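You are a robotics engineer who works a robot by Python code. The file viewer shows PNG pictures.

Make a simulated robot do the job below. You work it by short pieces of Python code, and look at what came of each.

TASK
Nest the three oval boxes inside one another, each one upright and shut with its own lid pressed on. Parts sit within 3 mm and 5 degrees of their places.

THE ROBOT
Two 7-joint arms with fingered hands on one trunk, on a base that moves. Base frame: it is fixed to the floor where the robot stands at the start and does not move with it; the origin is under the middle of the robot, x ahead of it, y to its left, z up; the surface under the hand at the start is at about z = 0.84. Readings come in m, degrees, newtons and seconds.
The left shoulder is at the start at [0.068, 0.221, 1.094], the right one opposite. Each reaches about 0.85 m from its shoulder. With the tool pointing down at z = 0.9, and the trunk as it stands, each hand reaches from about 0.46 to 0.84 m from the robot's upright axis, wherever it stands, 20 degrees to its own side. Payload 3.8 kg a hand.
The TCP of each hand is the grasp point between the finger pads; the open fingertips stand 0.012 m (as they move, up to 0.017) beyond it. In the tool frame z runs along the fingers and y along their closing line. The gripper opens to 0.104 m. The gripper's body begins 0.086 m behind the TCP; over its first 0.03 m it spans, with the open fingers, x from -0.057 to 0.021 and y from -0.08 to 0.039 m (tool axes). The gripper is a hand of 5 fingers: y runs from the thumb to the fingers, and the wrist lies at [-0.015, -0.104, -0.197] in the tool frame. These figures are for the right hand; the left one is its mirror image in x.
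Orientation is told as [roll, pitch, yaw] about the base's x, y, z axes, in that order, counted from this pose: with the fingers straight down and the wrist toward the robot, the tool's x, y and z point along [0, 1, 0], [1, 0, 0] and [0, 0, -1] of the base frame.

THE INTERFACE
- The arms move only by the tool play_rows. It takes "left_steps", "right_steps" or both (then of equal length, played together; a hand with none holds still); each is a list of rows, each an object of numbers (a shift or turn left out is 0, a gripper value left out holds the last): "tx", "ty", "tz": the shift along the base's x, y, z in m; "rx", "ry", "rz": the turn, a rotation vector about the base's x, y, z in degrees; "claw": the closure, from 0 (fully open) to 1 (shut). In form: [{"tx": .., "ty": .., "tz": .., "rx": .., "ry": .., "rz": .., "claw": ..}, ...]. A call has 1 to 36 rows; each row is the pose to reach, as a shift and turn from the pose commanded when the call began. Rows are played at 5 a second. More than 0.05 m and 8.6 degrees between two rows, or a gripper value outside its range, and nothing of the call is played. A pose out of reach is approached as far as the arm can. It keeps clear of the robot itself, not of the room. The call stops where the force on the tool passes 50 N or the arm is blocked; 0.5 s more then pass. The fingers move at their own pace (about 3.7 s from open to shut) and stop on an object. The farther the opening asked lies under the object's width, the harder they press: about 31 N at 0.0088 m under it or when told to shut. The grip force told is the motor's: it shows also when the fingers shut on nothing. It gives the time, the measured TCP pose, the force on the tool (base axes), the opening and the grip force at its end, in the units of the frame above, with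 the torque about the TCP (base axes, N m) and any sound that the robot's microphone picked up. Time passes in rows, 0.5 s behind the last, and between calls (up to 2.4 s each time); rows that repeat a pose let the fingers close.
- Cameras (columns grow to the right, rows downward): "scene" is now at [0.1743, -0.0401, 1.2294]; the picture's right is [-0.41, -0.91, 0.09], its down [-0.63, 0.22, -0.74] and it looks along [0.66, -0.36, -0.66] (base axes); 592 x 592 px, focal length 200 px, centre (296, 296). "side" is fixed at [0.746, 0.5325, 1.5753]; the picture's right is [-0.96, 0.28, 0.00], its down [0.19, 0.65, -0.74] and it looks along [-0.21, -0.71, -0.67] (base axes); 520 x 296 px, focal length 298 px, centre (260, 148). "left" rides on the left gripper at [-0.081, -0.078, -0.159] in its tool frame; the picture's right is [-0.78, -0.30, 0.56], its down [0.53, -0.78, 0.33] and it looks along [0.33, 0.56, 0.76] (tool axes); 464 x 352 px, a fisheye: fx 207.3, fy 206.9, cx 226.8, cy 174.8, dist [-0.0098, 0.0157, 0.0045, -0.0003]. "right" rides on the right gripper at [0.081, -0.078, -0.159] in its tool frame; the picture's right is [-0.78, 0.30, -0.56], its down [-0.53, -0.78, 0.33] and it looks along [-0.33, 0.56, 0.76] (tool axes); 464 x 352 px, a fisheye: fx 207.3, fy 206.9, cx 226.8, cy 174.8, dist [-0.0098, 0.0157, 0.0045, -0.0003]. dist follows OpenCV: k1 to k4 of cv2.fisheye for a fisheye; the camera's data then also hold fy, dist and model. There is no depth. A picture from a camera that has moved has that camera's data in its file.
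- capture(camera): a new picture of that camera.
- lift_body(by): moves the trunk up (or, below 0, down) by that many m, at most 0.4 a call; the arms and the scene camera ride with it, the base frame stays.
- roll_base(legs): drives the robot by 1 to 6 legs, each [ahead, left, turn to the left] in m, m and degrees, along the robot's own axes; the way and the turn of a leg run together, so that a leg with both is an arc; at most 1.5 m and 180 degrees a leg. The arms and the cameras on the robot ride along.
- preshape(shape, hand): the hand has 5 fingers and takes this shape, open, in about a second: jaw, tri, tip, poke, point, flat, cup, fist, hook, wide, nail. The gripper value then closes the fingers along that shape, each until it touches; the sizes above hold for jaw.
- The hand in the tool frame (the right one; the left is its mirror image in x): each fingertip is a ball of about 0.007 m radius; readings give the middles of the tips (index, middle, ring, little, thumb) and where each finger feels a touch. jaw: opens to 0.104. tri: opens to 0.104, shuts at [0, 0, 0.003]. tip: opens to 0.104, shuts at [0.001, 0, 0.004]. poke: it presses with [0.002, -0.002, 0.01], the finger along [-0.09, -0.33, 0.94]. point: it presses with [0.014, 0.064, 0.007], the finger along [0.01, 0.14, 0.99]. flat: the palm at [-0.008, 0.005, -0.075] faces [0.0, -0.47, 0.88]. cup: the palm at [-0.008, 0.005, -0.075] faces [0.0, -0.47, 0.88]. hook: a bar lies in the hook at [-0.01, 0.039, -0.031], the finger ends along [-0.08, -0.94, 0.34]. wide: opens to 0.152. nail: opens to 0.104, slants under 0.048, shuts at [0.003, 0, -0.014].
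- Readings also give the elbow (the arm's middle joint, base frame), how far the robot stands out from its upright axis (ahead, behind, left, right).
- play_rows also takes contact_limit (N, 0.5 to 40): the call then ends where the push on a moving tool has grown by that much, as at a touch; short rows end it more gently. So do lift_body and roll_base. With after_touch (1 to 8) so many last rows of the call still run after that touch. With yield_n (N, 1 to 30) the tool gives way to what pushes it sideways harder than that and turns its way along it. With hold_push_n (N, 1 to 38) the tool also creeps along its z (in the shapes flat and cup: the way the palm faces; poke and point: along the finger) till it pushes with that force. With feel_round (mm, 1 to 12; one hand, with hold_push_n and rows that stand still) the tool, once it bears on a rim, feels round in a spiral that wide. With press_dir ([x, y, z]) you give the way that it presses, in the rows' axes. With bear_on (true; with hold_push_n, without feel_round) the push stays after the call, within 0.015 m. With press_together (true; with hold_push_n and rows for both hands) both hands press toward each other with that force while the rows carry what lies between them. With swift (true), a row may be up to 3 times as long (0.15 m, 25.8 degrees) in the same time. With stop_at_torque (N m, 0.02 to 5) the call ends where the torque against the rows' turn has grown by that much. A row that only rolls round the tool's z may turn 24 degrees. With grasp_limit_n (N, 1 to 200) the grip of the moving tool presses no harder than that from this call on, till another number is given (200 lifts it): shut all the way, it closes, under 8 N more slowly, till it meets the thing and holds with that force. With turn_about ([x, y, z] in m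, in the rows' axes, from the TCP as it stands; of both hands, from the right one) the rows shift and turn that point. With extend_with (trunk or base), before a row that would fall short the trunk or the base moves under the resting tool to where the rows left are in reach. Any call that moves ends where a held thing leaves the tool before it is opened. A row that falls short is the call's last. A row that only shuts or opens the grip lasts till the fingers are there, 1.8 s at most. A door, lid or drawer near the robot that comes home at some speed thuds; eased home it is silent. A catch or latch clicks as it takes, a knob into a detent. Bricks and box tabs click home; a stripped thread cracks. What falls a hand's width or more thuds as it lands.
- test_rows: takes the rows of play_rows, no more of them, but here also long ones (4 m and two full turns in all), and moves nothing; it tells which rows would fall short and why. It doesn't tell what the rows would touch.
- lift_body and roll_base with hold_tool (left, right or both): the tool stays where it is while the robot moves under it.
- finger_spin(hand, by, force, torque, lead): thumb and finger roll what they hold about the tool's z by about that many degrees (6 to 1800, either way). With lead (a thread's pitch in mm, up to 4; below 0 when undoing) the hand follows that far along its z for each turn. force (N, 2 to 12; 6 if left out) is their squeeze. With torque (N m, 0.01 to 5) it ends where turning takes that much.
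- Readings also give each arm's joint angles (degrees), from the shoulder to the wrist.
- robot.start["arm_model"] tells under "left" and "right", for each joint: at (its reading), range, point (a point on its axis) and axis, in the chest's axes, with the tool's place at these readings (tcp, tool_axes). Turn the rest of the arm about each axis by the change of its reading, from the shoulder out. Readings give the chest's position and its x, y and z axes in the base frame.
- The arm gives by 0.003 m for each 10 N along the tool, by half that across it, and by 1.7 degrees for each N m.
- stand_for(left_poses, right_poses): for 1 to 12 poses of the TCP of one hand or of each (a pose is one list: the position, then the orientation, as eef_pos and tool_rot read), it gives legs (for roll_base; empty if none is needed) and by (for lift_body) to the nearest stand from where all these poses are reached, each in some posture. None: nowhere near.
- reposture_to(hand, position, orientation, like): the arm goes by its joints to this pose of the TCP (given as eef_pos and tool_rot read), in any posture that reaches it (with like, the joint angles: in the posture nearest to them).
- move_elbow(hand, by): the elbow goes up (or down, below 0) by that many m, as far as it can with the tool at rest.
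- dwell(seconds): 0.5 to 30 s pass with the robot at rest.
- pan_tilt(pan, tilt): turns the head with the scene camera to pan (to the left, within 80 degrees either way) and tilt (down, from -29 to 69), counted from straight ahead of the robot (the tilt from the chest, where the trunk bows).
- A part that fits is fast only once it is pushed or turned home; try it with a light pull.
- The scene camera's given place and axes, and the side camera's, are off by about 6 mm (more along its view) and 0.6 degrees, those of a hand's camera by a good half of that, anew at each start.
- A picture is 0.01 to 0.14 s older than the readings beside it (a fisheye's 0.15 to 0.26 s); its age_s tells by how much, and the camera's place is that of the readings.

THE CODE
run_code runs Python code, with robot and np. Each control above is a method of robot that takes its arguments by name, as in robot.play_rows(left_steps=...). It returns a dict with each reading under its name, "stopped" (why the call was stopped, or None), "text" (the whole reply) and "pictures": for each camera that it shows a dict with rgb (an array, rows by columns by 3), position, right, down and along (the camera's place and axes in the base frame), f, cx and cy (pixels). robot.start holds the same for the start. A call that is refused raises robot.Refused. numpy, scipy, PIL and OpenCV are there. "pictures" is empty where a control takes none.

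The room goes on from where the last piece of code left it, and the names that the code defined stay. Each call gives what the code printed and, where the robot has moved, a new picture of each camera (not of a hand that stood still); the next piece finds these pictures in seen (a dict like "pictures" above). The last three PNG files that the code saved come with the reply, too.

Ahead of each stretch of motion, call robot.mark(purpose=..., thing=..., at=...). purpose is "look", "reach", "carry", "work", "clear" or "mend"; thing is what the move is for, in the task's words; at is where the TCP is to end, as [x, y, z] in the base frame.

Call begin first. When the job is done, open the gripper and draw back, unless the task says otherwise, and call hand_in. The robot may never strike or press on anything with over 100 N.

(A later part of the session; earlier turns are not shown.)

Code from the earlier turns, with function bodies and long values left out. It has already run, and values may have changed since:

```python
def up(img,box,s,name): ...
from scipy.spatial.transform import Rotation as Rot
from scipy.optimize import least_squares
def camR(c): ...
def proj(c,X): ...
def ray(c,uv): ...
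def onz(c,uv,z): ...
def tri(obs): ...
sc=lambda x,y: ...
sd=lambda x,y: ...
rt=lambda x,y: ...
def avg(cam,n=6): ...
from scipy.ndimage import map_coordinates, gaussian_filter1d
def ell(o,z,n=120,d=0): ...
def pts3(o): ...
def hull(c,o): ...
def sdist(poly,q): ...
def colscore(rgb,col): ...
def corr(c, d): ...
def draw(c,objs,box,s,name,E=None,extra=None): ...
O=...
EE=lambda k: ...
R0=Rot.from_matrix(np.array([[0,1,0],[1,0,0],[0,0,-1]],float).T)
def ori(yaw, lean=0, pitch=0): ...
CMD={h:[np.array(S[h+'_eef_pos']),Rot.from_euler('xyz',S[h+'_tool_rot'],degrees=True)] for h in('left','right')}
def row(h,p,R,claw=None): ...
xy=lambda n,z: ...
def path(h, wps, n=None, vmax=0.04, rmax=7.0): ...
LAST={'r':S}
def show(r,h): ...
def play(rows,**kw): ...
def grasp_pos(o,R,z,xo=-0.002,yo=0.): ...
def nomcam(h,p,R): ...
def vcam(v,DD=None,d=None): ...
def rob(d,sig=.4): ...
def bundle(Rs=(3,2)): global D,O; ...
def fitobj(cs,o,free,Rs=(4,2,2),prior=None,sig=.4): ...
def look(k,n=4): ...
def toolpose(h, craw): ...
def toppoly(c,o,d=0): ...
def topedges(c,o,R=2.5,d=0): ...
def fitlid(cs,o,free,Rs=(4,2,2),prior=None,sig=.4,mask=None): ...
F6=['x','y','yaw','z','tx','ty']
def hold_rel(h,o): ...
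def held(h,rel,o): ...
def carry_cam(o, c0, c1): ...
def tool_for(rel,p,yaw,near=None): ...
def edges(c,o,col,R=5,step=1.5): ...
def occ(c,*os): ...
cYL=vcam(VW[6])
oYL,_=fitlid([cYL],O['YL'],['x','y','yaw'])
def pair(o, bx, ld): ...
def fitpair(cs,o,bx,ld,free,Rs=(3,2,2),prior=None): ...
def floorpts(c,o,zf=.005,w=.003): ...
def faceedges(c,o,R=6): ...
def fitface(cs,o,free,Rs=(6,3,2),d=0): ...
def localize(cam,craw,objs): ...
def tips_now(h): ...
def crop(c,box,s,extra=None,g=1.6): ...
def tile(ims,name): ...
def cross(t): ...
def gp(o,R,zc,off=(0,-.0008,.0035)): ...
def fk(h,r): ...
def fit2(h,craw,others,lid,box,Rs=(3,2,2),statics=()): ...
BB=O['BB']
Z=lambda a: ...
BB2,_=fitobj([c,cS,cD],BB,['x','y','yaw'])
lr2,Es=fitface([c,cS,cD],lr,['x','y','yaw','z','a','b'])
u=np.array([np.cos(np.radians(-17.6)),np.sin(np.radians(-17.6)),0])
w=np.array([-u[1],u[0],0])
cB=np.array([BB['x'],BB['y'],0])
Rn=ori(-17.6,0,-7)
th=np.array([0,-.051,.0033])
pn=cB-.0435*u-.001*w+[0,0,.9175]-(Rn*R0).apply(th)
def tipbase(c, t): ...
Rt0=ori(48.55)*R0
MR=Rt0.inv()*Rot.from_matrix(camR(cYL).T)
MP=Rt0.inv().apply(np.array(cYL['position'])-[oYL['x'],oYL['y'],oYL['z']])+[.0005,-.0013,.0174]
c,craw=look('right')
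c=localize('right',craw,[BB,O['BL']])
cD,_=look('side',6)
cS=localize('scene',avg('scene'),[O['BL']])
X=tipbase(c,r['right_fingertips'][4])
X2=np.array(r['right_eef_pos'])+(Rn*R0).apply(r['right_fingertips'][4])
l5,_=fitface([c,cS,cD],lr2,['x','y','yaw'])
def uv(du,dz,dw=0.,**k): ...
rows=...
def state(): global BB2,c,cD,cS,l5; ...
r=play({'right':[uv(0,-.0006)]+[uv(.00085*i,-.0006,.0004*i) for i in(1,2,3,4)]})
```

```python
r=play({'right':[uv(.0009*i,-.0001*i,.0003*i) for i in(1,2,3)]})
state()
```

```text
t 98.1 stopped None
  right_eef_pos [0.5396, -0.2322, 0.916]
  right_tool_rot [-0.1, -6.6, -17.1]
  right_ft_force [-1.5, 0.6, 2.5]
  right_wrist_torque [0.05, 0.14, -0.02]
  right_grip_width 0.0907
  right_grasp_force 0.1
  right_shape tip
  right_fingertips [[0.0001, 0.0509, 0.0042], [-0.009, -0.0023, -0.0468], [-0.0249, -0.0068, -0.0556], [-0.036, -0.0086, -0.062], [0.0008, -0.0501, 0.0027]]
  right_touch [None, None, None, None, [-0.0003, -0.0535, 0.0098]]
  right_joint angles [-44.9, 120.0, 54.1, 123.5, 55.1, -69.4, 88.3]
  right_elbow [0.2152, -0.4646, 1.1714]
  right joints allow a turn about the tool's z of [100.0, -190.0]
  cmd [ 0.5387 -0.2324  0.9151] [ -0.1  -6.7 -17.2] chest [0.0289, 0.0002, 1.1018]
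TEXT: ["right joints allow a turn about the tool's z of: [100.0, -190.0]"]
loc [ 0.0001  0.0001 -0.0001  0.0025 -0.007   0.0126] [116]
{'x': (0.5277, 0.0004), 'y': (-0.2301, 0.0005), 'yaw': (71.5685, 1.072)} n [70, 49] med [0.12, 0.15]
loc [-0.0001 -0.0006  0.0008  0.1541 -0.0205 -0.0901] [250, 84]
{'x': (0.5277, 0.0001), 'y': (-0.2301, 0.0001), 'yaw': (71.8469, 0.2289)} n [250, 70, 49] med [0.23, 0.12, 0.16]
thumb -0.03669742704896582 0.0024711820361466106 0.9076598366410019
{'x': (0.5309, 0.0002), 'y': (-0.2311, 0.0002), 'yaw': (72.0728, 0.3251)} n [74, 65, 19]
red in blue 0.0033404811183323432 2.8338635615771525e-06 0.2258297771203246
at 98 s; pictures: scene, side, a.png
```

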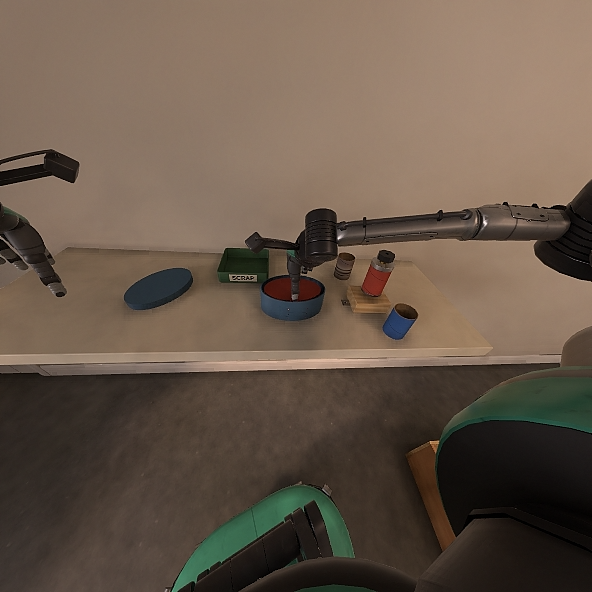

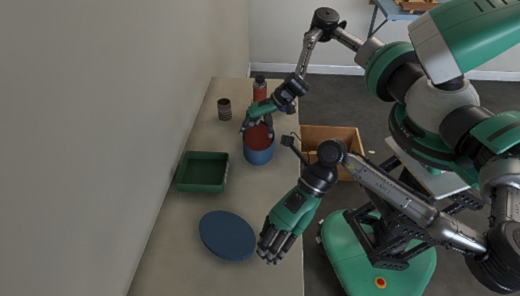

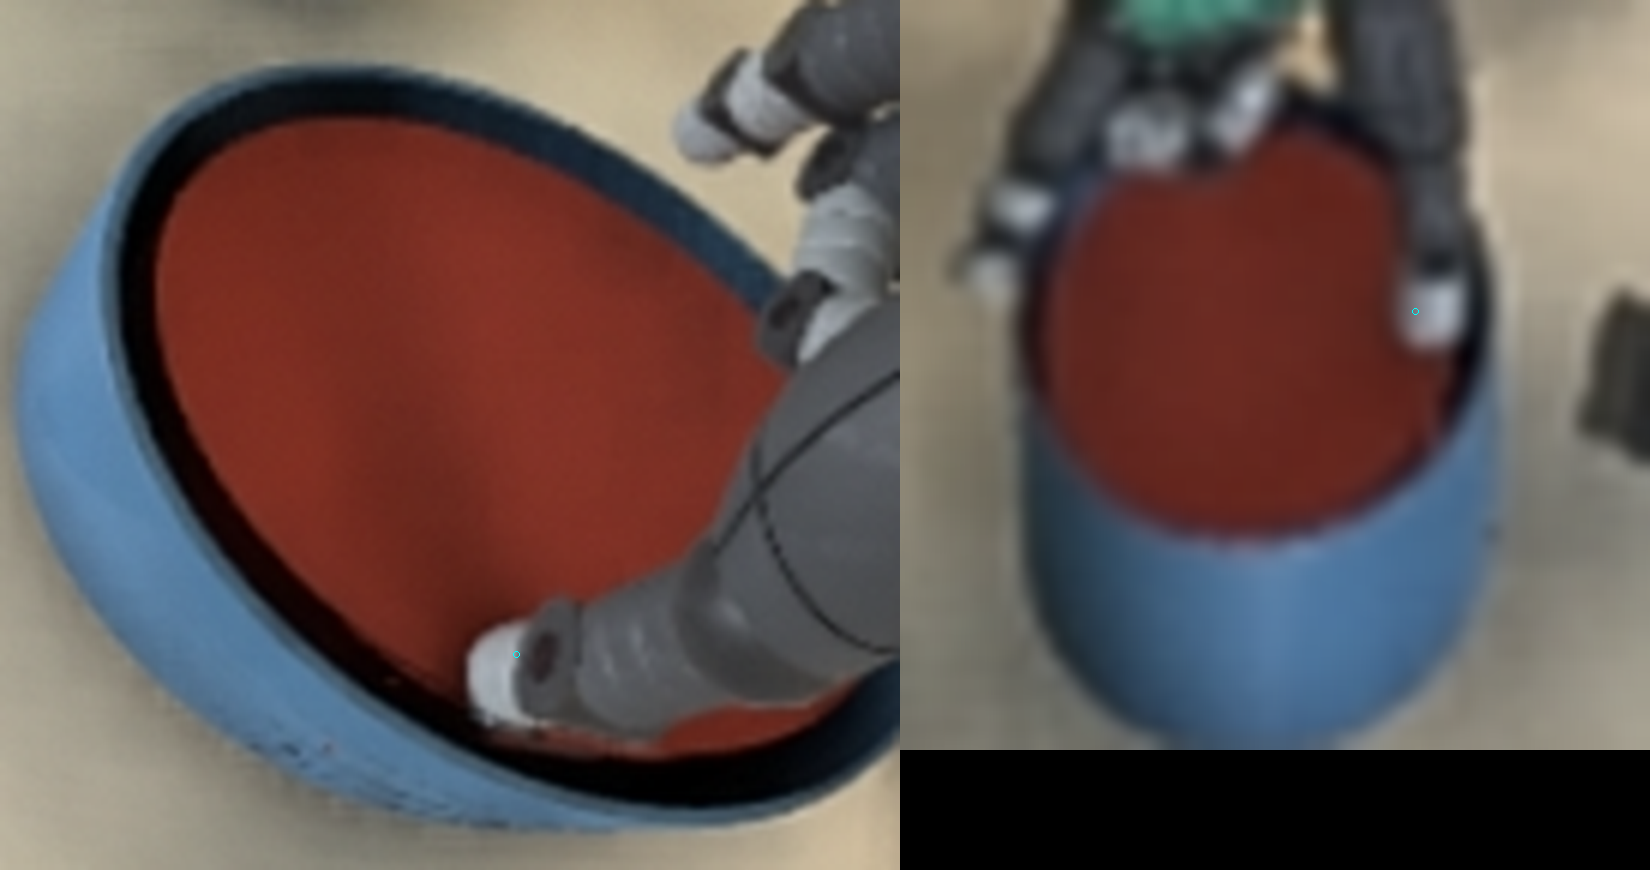

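```python
state(); print(tips_now('right')[1])
fitface([c,cS,cD],l5,F6); fitface([cS,cD],l5,['x','y']);fitface([c],l5,['x','y']);
```

```text
loc [ 0.0001  0.0001 -0.0001  0.0021 -0.0069  0.0133] [117]
{'x': (0.5277, 0.0004), 'y': (-0.23, 0.0005), 'yaw': (71.5028, 1.1056)} n [70, 48] med [0.12, 0.14]
loc [-0.0001 -0.0007  0.0008  0.1507 -0.017  -0.0919] [250, 84]
{'x': (0.5277, 0.0001), 'y': (-0.2301, 0.0001), 'yaw': (71.8163, 0.2275)} n [250, 70, 48] med [0.23, 0.11, 0.16]
thumb -0.03669445344149851 0.0024840533126964793 0.907680791617011
{'x': (0.5309, 0.0002), 'y': (-0.2311, 0.0002), 'yaw': (72.0736, 0.3083)} n [74, 65, 19]
red in blue 0.003340151196404974 6.6600945294948e-06 0.25730230392484543
[[-0.0003  0.0516  0.0042]
 [-0.0093 -0.0019 -0.0464]
 [-0.0247 -0.0066 -0.055 ]
 [-0.0357 -0.0076 -0.0621]
 [-0.0001 -0.0496  0.0033]]
{'x': (0.5306, 0.0005), 'y': (-0.2308, 0.0005), 'yaw': (72.8116, 0.9122), 'z': (0.8818, 0.0009), 'tx': (0.3623, 0.9066), 'ty': (-0.1001, 0.582)} n [74, 68, 18]
{'x': (0.5315, 0.0006), 'y': (-0.2311, 0.0005)} n [65, 19]
{'x': (0.5309, 0.0001), 'y': (-0.2311, 0.0002)} n [74]
at 98 s; pictures: scene, side, a.png
```

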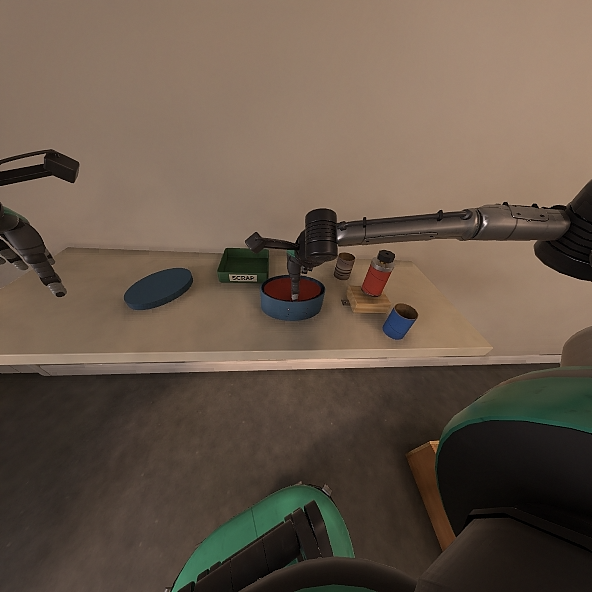

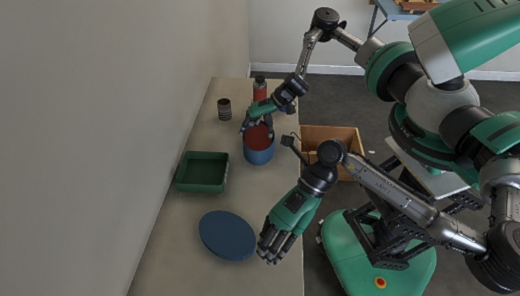

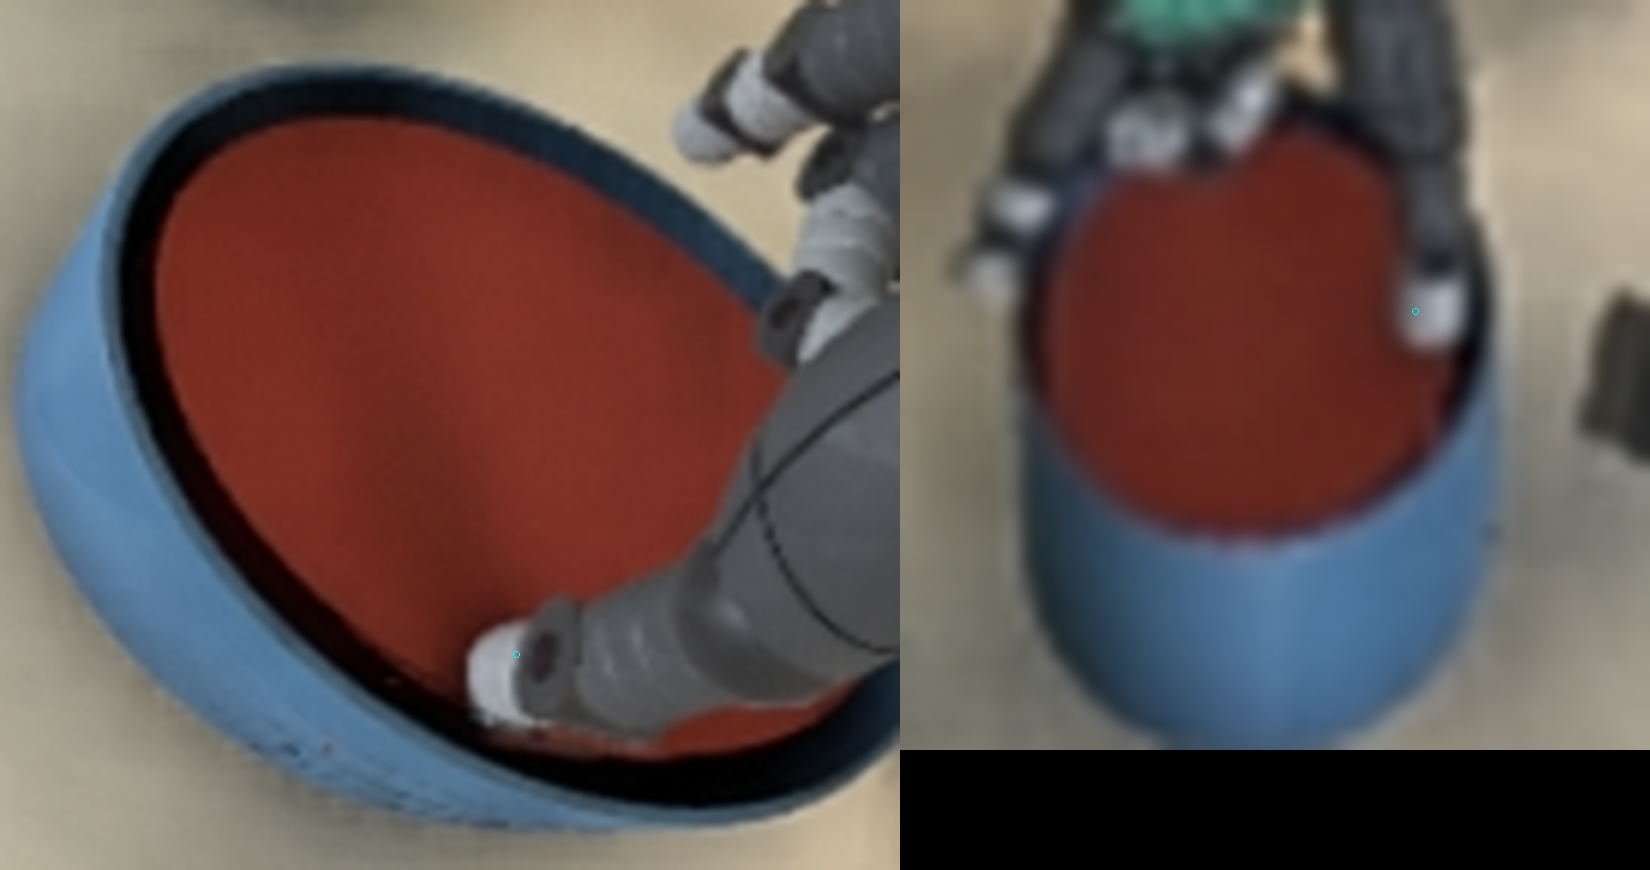

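```python
r=play({'right':[uv(-.001*i,-.0002*min(i,3)) for i in(1,2,3,4,5)]})
state()
```

```text
t 99.6 stopped None
  right_eef_pos [0.5352, -0.231, 0.9142]
  right_tool_rot [-0.1, -6.7, -17.1]
  right_ft_force [1.5, -0.5, 2.6]
  right_wrist_torque [0.03, 0.16, 0.0]
  right_grip_width 0.0898
  right_grasp_force 0.0
  right_shape tip
  right_fingertips [[0.0001, 0.0509, 0.0042], [-0.009, -0.0023, -0.0468], [-0.0249, -0.0068, -0.0556], [-0.036, -0.0086, -0.062], [-0.0005, -0.0526, 0.0036]]
  right_touch [None, None, None, None, [-0.0001, -0.0524, 0.0089]]
  right_joint angles [-44.7, 119.8, 54.0, 124.4, 54.8, -69.8, 88.9]
  right_elbow [0.2143, -0.4631, 1.1715]
  right joints allow a turn about the tool's z of [100.0, -200.0]
  cmd [ 0.5339 -0.2308  0.9145] [ -0.1  -6.7 -17.2] chest [0.0292, 0.0002, 1.1018]
TEXT: ["right joints allow a turn about the tool's z of: [100.0, -200.0]"]
loc [ 0.0001  0.0001 -0.0001 -0.0022 -0.0046  0.0132] [117]
{'x': (0.5277, 0.0004), 'y': (-0.2299, 0.0005), 'yaw': (71.3264, 1.1081)} n [66, 45] med [0.08, 0.09]
loc [-0.0002 -0.0003 -0.0004  0.0219 -0.0742 -0.0639] [247, 85]
{'x': (0.5277, 0.0001), 'y': (-0.2301, 0.0001), 'yaw': (71.9419, 0.229)} n [246, 66, 46] med [0.21, 0.11, 0.15]
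thumb -0.042585436212470074 0.0012979252069088077 0.9058228299326809
{'x': (0.5298, 0.0002), 'y': (-0.2305, 0.0002), 'yaw': (71.6339, 0.4394)} n [74, 61, 28]
red in blue 0.0021777880143906136 0.0002602550652159481 -0.3080167414189674
at 100 s; pictures: scene, right, side, a.png
```

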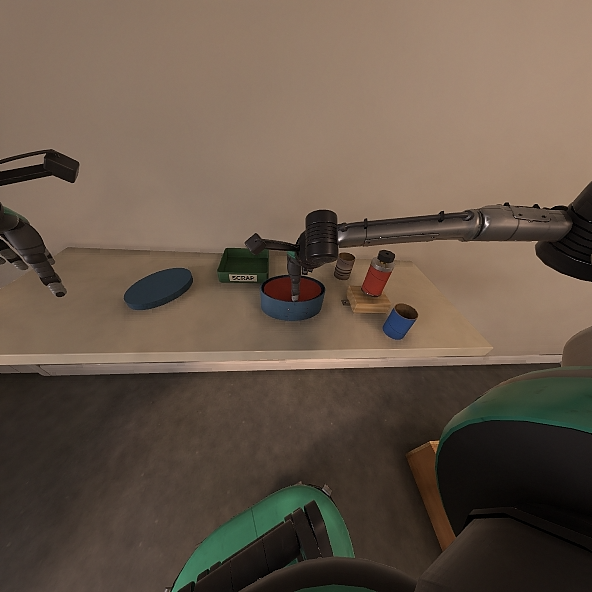

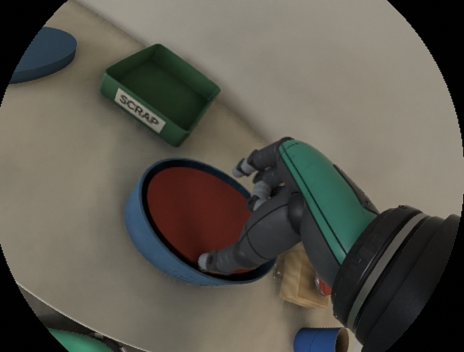

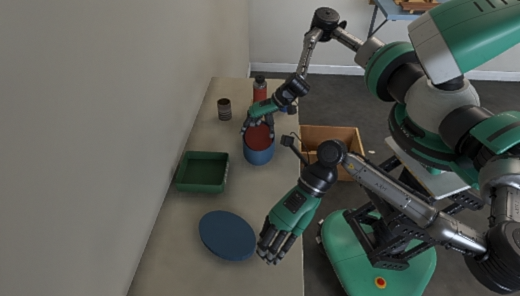

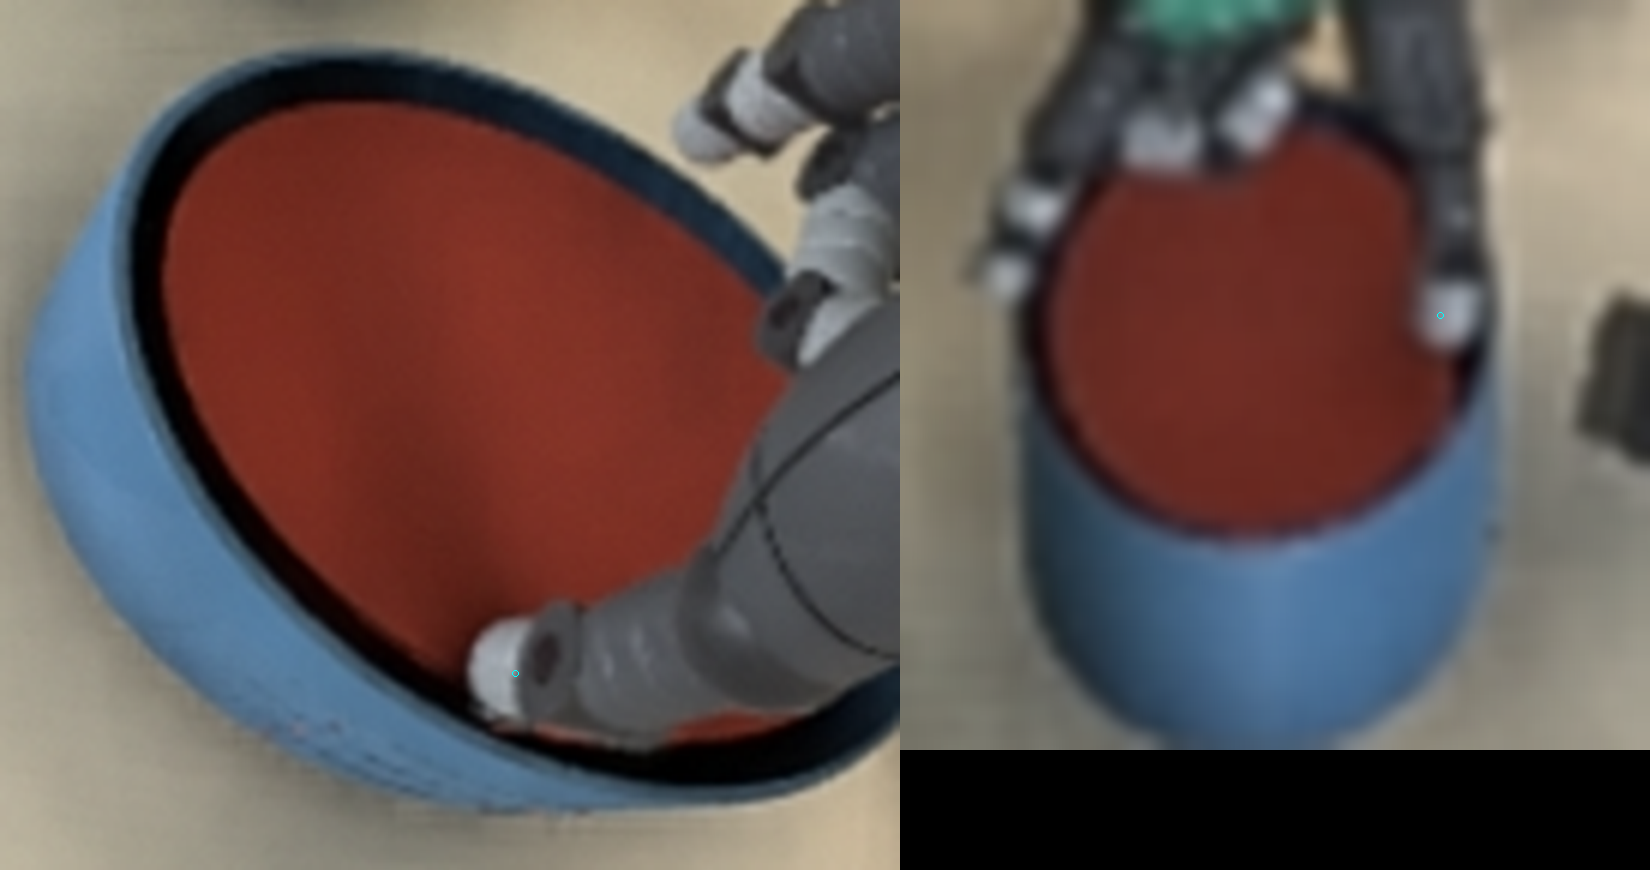

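```python
o6,Es=fitface([c,cS,cD],l5,F6); print('tilt about major axis',np.array([o6['tx'],o6['ty'],0])@w)
fitface([cS],l5,['x','y']);fitface([cD],l5,['x','y']);fitface([c],l5,['x','y']);
draw(c,[l5],(120,150,270,295),7,'a.png',Es[0]); draw(cS,[l5],(250,260,335,325),11,'b.png',Es[1])
```

```text
{'x': (0.529, 0.0004), 'y': (-0.2299, 0.0004), 'yaw': (73.357, 0.7737), 'z': (0.8839, 0.0008), 'tx': (0.797, 0.6881), 'ty': (-0.8745, 0.538)} n [73, 63, 30]
tilt about major axis -0.5925965352749699
{'x': (0.5328, 0.0007), 'y': (-0.2319, 0.0006)} n [61]
{'x': (0.5278, 0.0008), 'y': (-0.2325, 0.0016)} n [28]
{'x': (0.5298, 0.0002), 'y': (-0.2305, 0.0002)} n [74]
at 100 s; pictures: a.png, b.png
```

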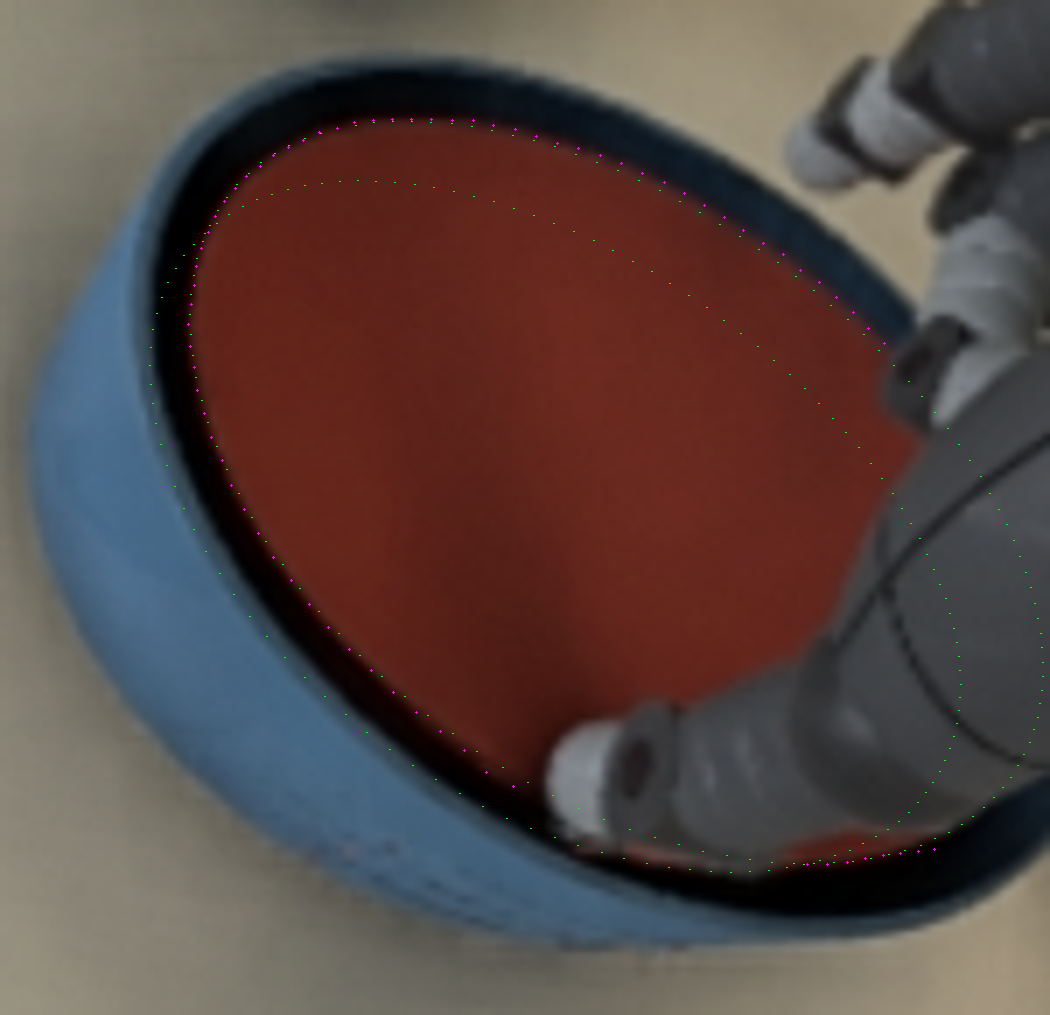

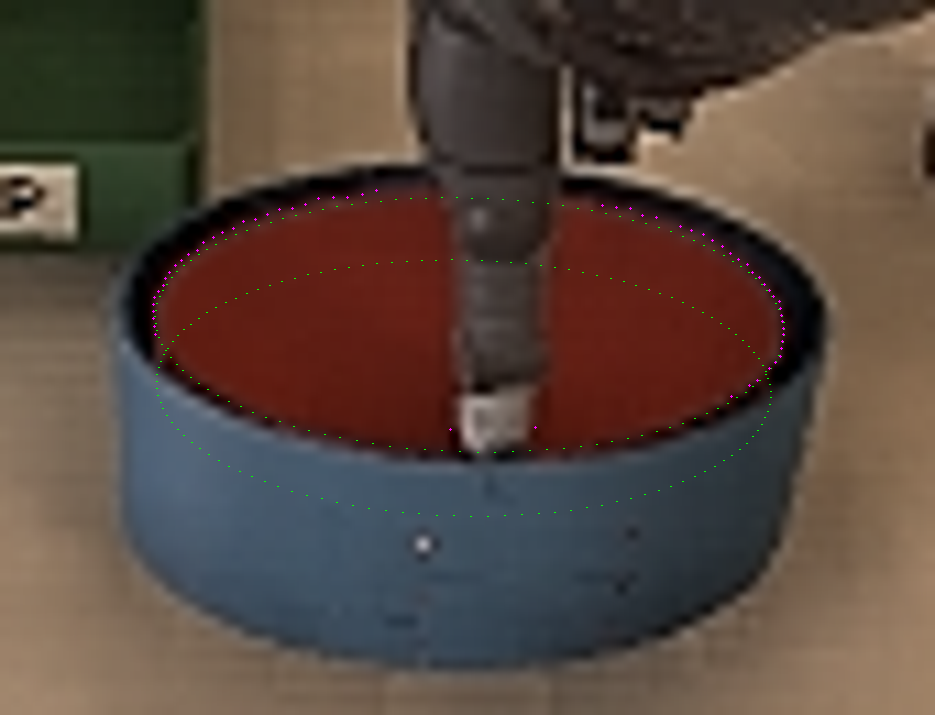

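```python
p0,Rr=CMD['right']; Rn=ori(-17.6,0,0); th=np.array([0,-.0595,.0018])
pn=np.array([.531,-.231,.9065+.006])+.008*u-(Rn*R0).apply(th)
robot.mark(purpose='mend',thing='shut middle red box',at=[float(x) for x in pn-.004*u-[0,0,.006]])
rows=[uv(.0012,.0003),uv(.0024,.0009),uv(.003,.002),uv(.003,.005)]
wp=p0+.003*u+[0,0,.005]
for f,zz in[(.1,.004),(.3,.007),(.55,.007),(.78,.005),(.93,.002),(1,0)]:
    rows.append(row('right',wp+(pn-wp)*f+[0,0,zz],ori(-17.4,0,-6.7*(1-f)),.15*(1-f)))
r=play({'right':rows})
r=play({'right':[dict(tz=-z) for z in(.002,.0035,.005,.006,.007,.008,.009,.010,.011,.012)]},contact_limit=5)
state()
```

```text
t 102.0 stopped None
  right_eef_pos [0.5971, -0.2531, 0.9148]
  right_tool_rot [0.2, 0.1, -17.6]
  right_ft_force [0.1, -1.2, 0.0]
  right_wrist_torque [0.03, 0.0, 0.01]
  right_grip_width 0.1002
  right_grasp_force 0.0
  right_shape tip
  right_fingertips [[0.0002, 0.0543, 0.0044], [-0.0091, -0.0041, -0.0469], [-0.0249, -0.0068, -0.0556], [-0.036, -0.0086, -0.062], [0.0003, -0.0591, 0.0018]]
  right_joint angles [-47.6, 126.8, 55.2, 105.0, 68.7, -62.7, 75.2]
  right_elbow [0.2454, -0.4367, 1.1778]
  right joints allow a turn about the tool's z of [70.0, -130.0]
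  cmd [ 0.5953 -0.2514  0.9143] [  0.    0.  -17.4] chest [0.0295, 0.0, 1.1017]
TEXT: ["right joints allow a turn about the tool's z of: [70.0, -130.0]"]
t 104.4 stopped stopped in row 9 (right hand): the force on the tool changed by as much as was asked; the commanded pose now lies on the row's line, as far along as the tool got
  right_eef_pos [0.5959, -0.2523, 0.9066]
  right_tool_rot [0.2, 0.3, -17.6]
  right_ft_force [0.5, 0.1, 3.3]
  right_wrist_torque [0.06, 0.17, -0.02]
  right_grip_width 0.0994
  right_grasp_force 0.1
  right_shape tip
  right_fingertips [[0.0002, 0.0543, 0.0044], [-0.0091, -0.0041, -0.0469], [-0.0249, -0.0068, -0.0556], [-0.036, -0.0086, -0.062], [-0.0003, -0.0597, 0.002]]
  right_touch [None, None, None, None, [0.0002, -0.06, 0.0074]]
  right_joint angles [-48.1, 127.0, 54.7, 104.9, 68.3, -62.1, 75.8]
  right_elbow [0.2443, -0.4394, 1.178]
  right joints allow a turn about the tool's z of [70.0, -130.0]
  stopped in row 9 (right hand) the force on the tool changed by as much as was asked; the commanded pose now lies on the row's line, as far along as the tool got
  cmd [ 0.5959 -0.2523  0.9066] [  0.2   0.3 -17.6] chest [0.0291, 0.0002, 1.1017]
TEXT: ["right joints allow a turn about the tool's z of: [70.0, -130.0]", "stopped in row 9 (right hand): the force on the tool changed by as much as was asked; the commanded pose now lies on the row's line, as far along as the tool got"]
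loc [ 0.0001  0.0001 -0.0001 -0.0051 -0.0099  0.0078] [117]
{'x': (0.5277, 0.0004), 'y': (-0.2299, 0.0005), 'yaw': (71.459, 1.0497)} n [76, 44] med [0.12, 0.12]
loc [-0.0007  0.0009 -0.0005 -0.0428 -0.1938  0.0851] [296, 60]
{'x': (0.5277, 0.0001), 'y': (-0.2299, 0.0001), 'yaw': (71.4694, 0.1546)} n [296, 76, 44] med [0.14, 0.12, 0.12]
thumb 0.012888123496241022 0.0006277474819276621 0.9060109393732307
{'x': (0.53, 0.0001), 'y': (-0.2304, 0.0001), 'yaw': (72.3148, 0.2536)} n [110, 72, 43]
red in blue 0.0023556356762169544 0.00017476176658673656 0.8454241730569265
at 104 s; pictures: scene, right, side, a.png
```

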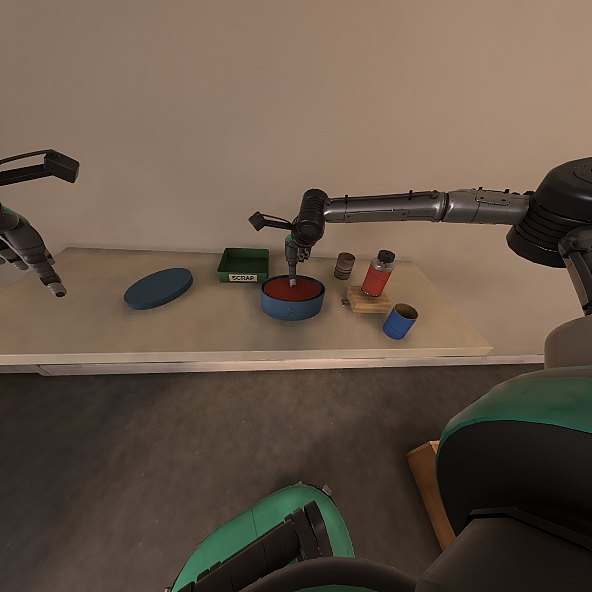

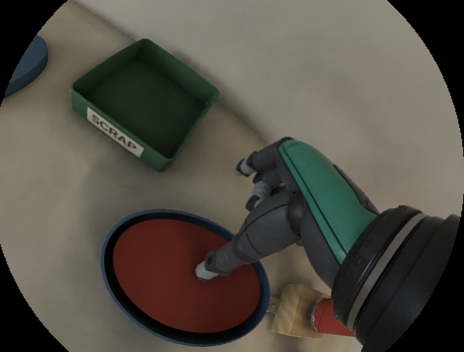

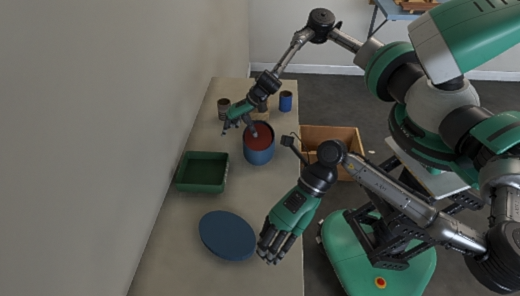

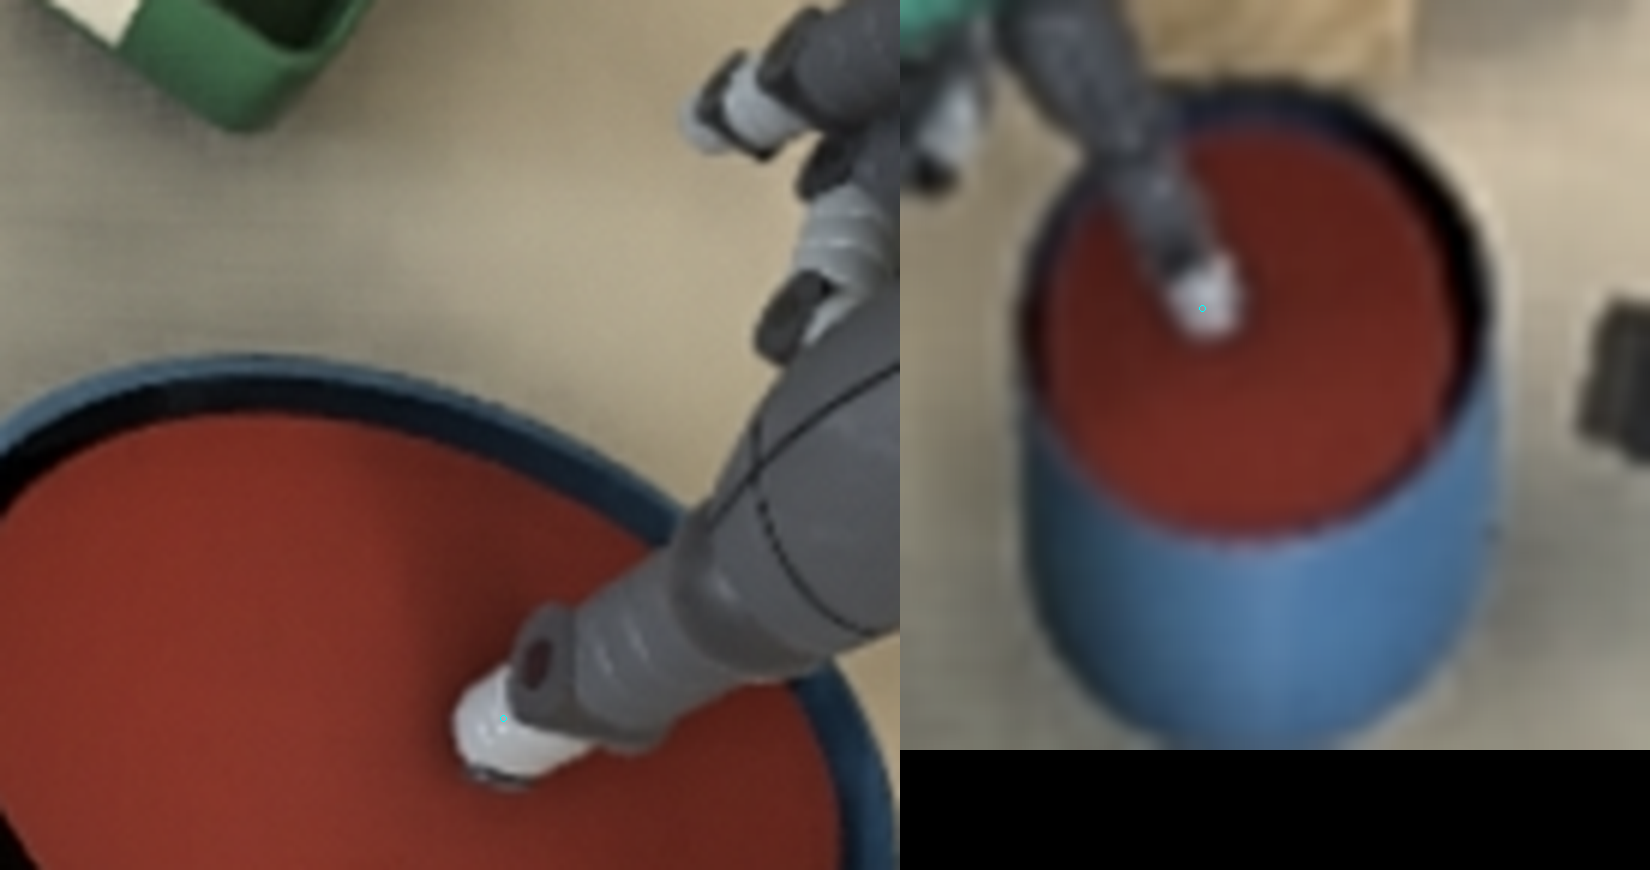

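```python
r=play({'right':[uv(-.0008*i,-.0002*min(i,3)) for i in(1,2,3,4,4)]})
state(); crop(c,(90,190,290,352),5).save('a.png')
```

```text
t 105.6 stopped None
  right_eef_pos [0.5933, -0.2503, 0.9066]
  right_tool_rot [0.2, 0.4, -17.6]
  right_ft_force [0.8, -1.6, 3.9]
  right_wrist_torque [0.06, 0.17, 0.07]
  right_grip_width 0.0953
  right_grasp_force 0.0
  right_shape tip
  right_fingertips [[0.0002, 0.0543, 0.0044], [-0.0091, -0.0041, -0.0469], [-0.0249, -0.0068, -0.0556], [-0.036, -0.0086, -0.062], [-0.0004, -0.0582, 0.0027]]
  right_touch [None, None, None, None, [0.0001, -0.0582, 0.008]]
  right_joint angles [-47.9, 126.8, 54.6, 105.6, 68.1, -62.3, 76.2]
  right_elbow [0.242, -0.4429, 1.177]
  right joints allow a turn about the tool's z of [70.0, -130.0]
  cmd [ 0.5928 -0.2513  0.906 ] [  0.2   0.3 -17.6] chest [0.0292, 0.0001, 1.1018]
TEXT: ["right joints allow a turn about the tool's z of: [70.0, -130.0]"]
loc [ 0.0001  0.0001 -0.0001 -0.0002 -0.0089  0.0081] [116]
{'x': (0.5278, 0.0004), 'y': (-0.2299, 0.0005), 'yaw': (71.5416, 1.033)} n [75, 43] med [0.14, 0.12]
loc [ 0.0004 -0.0004 -0.0004  0.1411 -0.066   0.0586] [297, 63]
{'x': (0.5278, 0.0001), 'y': (-0.2298, 0.0001), 'yaw': (71.4765, 0.1582)} n [297, 76, 43] med [0.16, 0.14, 0.11]
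thumb 0.011525650513718176 0.0009192700185456296 0.905724333282857
{'x': (0.5301, 0.0001), 'y': (-0.2304, 0.0001), 'yaw': (72.4109, 0.249)} n [109, 68, 39]
red in blue 0.002425082572232488 0.00018017863167278626 0.9344172145133598
at 106 s; pictures: scene, side, a.png
```

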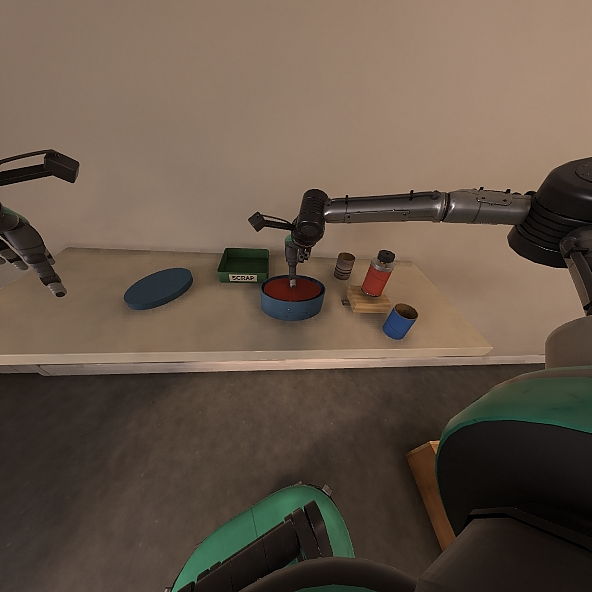

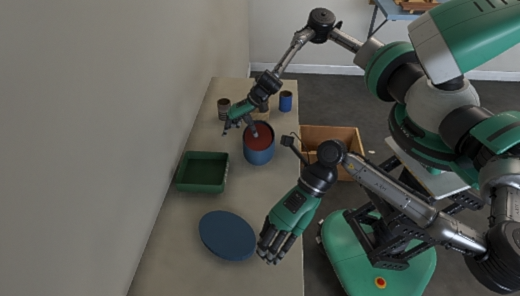

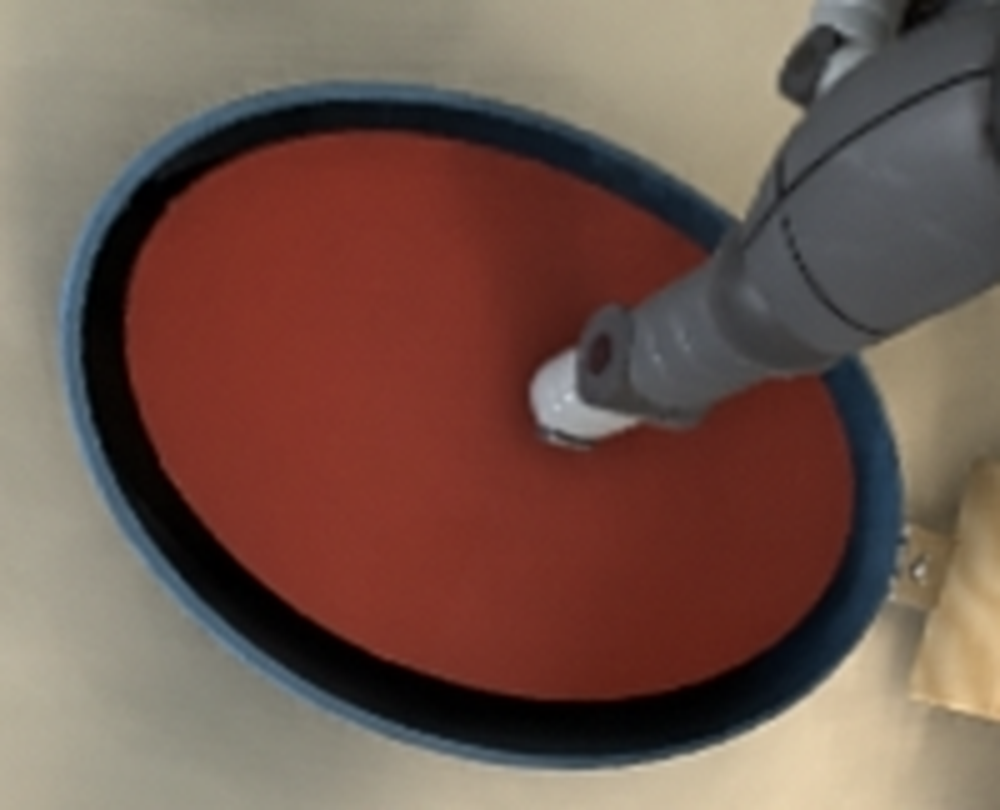

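```python
c8=dict(c,rgb=avg('right',10)['rgb']); img=np.asarray(c8['rgb'],float)
def ring(o,z,d,sign,ch,R=.002):
    X=ell(o,z,120,d); N=ell(o,z,120,d+.001)-X; N/=np.linalg.norm(N,axis=1)[:,None]; rr=np.arange(-R,R+1e-9,.0001); out=[]
    for x,n in zip(X,N):
        q=proj(c8,x+rr[:,None]*n); pr=np.stack([map_coordinates(img[...,k],[q[:,1],q[:,0]],order=1) for k in range(3)],1)
        g=sign*gaussian_filter1d(pr[:,ch],3,order=1,mode='nearest'); i=g.argmax()
        hi=pr[min(i+9,len(pr)-1)] if sign>0 else pr[max(i-9,0)]
        if 4<i<len(g)-5 and g[i]>.8 and abs(hi[0]-hi[2])>15: out.append(x+rr[i]*n)
    out=np.array(out)[:,:2]
    def res(p):
        oo=dict(o,x=p[0],y=p[1],yaw=p[2],a=p[3],b=p[4]); return sdist(ell(oo,0)[:,:2],out)*1000
    s=least_squares(res,[o['x'],o['y'],o['yaw'],o['a']+d,o['b']+d],x_scale=[.001,.001,1,.001,.001],loss='cauchy',f_scale=.3); print(len(out),s.x,np.median(abs(s.fun))); return np.r_[s.x[:2],0]
bi=ring(BB2,.9067,-.003,1,2); bo=ring(BB2,.9067,0,1,0); ro=ring(l5,.9008,0,-1,0)
print((ro-bi)@u,(ro-bi)@w,(ro-bo)@u,(ro-bo)@w)
```

```text
55 [ 0.5276 -0.2305 71.8536  0.0819  0.054 ] 0.06989894676190682
21 [ 0.5271 -0.2303 72.8745  0.0839  0.0564] 0.07522691782575991
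110 [ 0.5301 -0.2303 72.3317  0.0748  0.0473] 0.12611375231537517
0.002355260124859982 0.0009918532062015344 0.0028591547669775427 0.0009054112427944578
at 106 s; pictures: none, as the robot has not moved
```

```python
r=play({'right':[uv(-.0008*i,-.0003*i) for i in(1,2,3)]})
state(); crop(c,(90,190,290,352),5).save('a.png')
```

```text
t 106.6 stopped None
  right_eef_pos [0.5899, -0.2494, 0.9073]
  right_tool_rot [0.2, 0.4, -17.6]
  right_ft_force [0.9, 0.7, 3.7]
  right_wrist_torque [0.06, 0.21, -0.02]
  right_grip_width 0.0961
  right_grasp_force 0.0
  right_shape tip
  right_fingertips [[0.0002, 0.0543, 0.0044], [-0.0091, -0.0041, -0.0469], [-0.0249, -0.0068, -0.0556], [-0.036, -0.0086, -0.062], [0.0007, -0.0597, 0.0012]]
  right_touch [None, None, None, None, [-0.0004, -0.0595, 0.007]]
  right_joint angles [-47.7, 126.5, 54.5, 106.3, 67.8, -62.5, 76.6]
  right_elbow [0.241, -0.4423, 1.1784]
  right joints allow a turn about the tool's z of [70.0, -130.0]
  cmd [ 0.5906 -0.2506  0.9051] [  0.2   0.3 -17.6] chest [0.0292, 0.0002, 1.1017]
TEXT: ["right joints allow a turn about the tool's z of: [70.0, -130.0]"]
loc [ 0.0001  0.0001 -0.0001  0.0014 -0.004   0.0105] [117]
{'x': (0.5278, 0.0004), 'y': (-0.2299, 0.0004), 'yaw': (71.6413, 1.0102)} n [77, 46] med [0.12, 0.14]
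loc [ 0.0001  0.0003  0.0002  0.0807 -0.1135  0.0547] [297, 63]
{'x': (0.5278, 0.0001), 'y': (-0.2299, 0.0001), 'yaw': (71.6372, 0.1557)} n [297, 77, 46] med [0.14, 0.12, 0.14]
thumb 0.007255447550021298 0.0017628572389636013 0.9065090132661702
{'x': (0.5301, 0.0001), 'y': (-0.2304, 0.0001), 'yaw': (72.2765, 0.2462)} n [110, 65, 42]
red in blue 0.0023818632584020416 0.0001799198147050487 0.6393381124769633
at 108 s; pictures: scene, right, side, a.png
```

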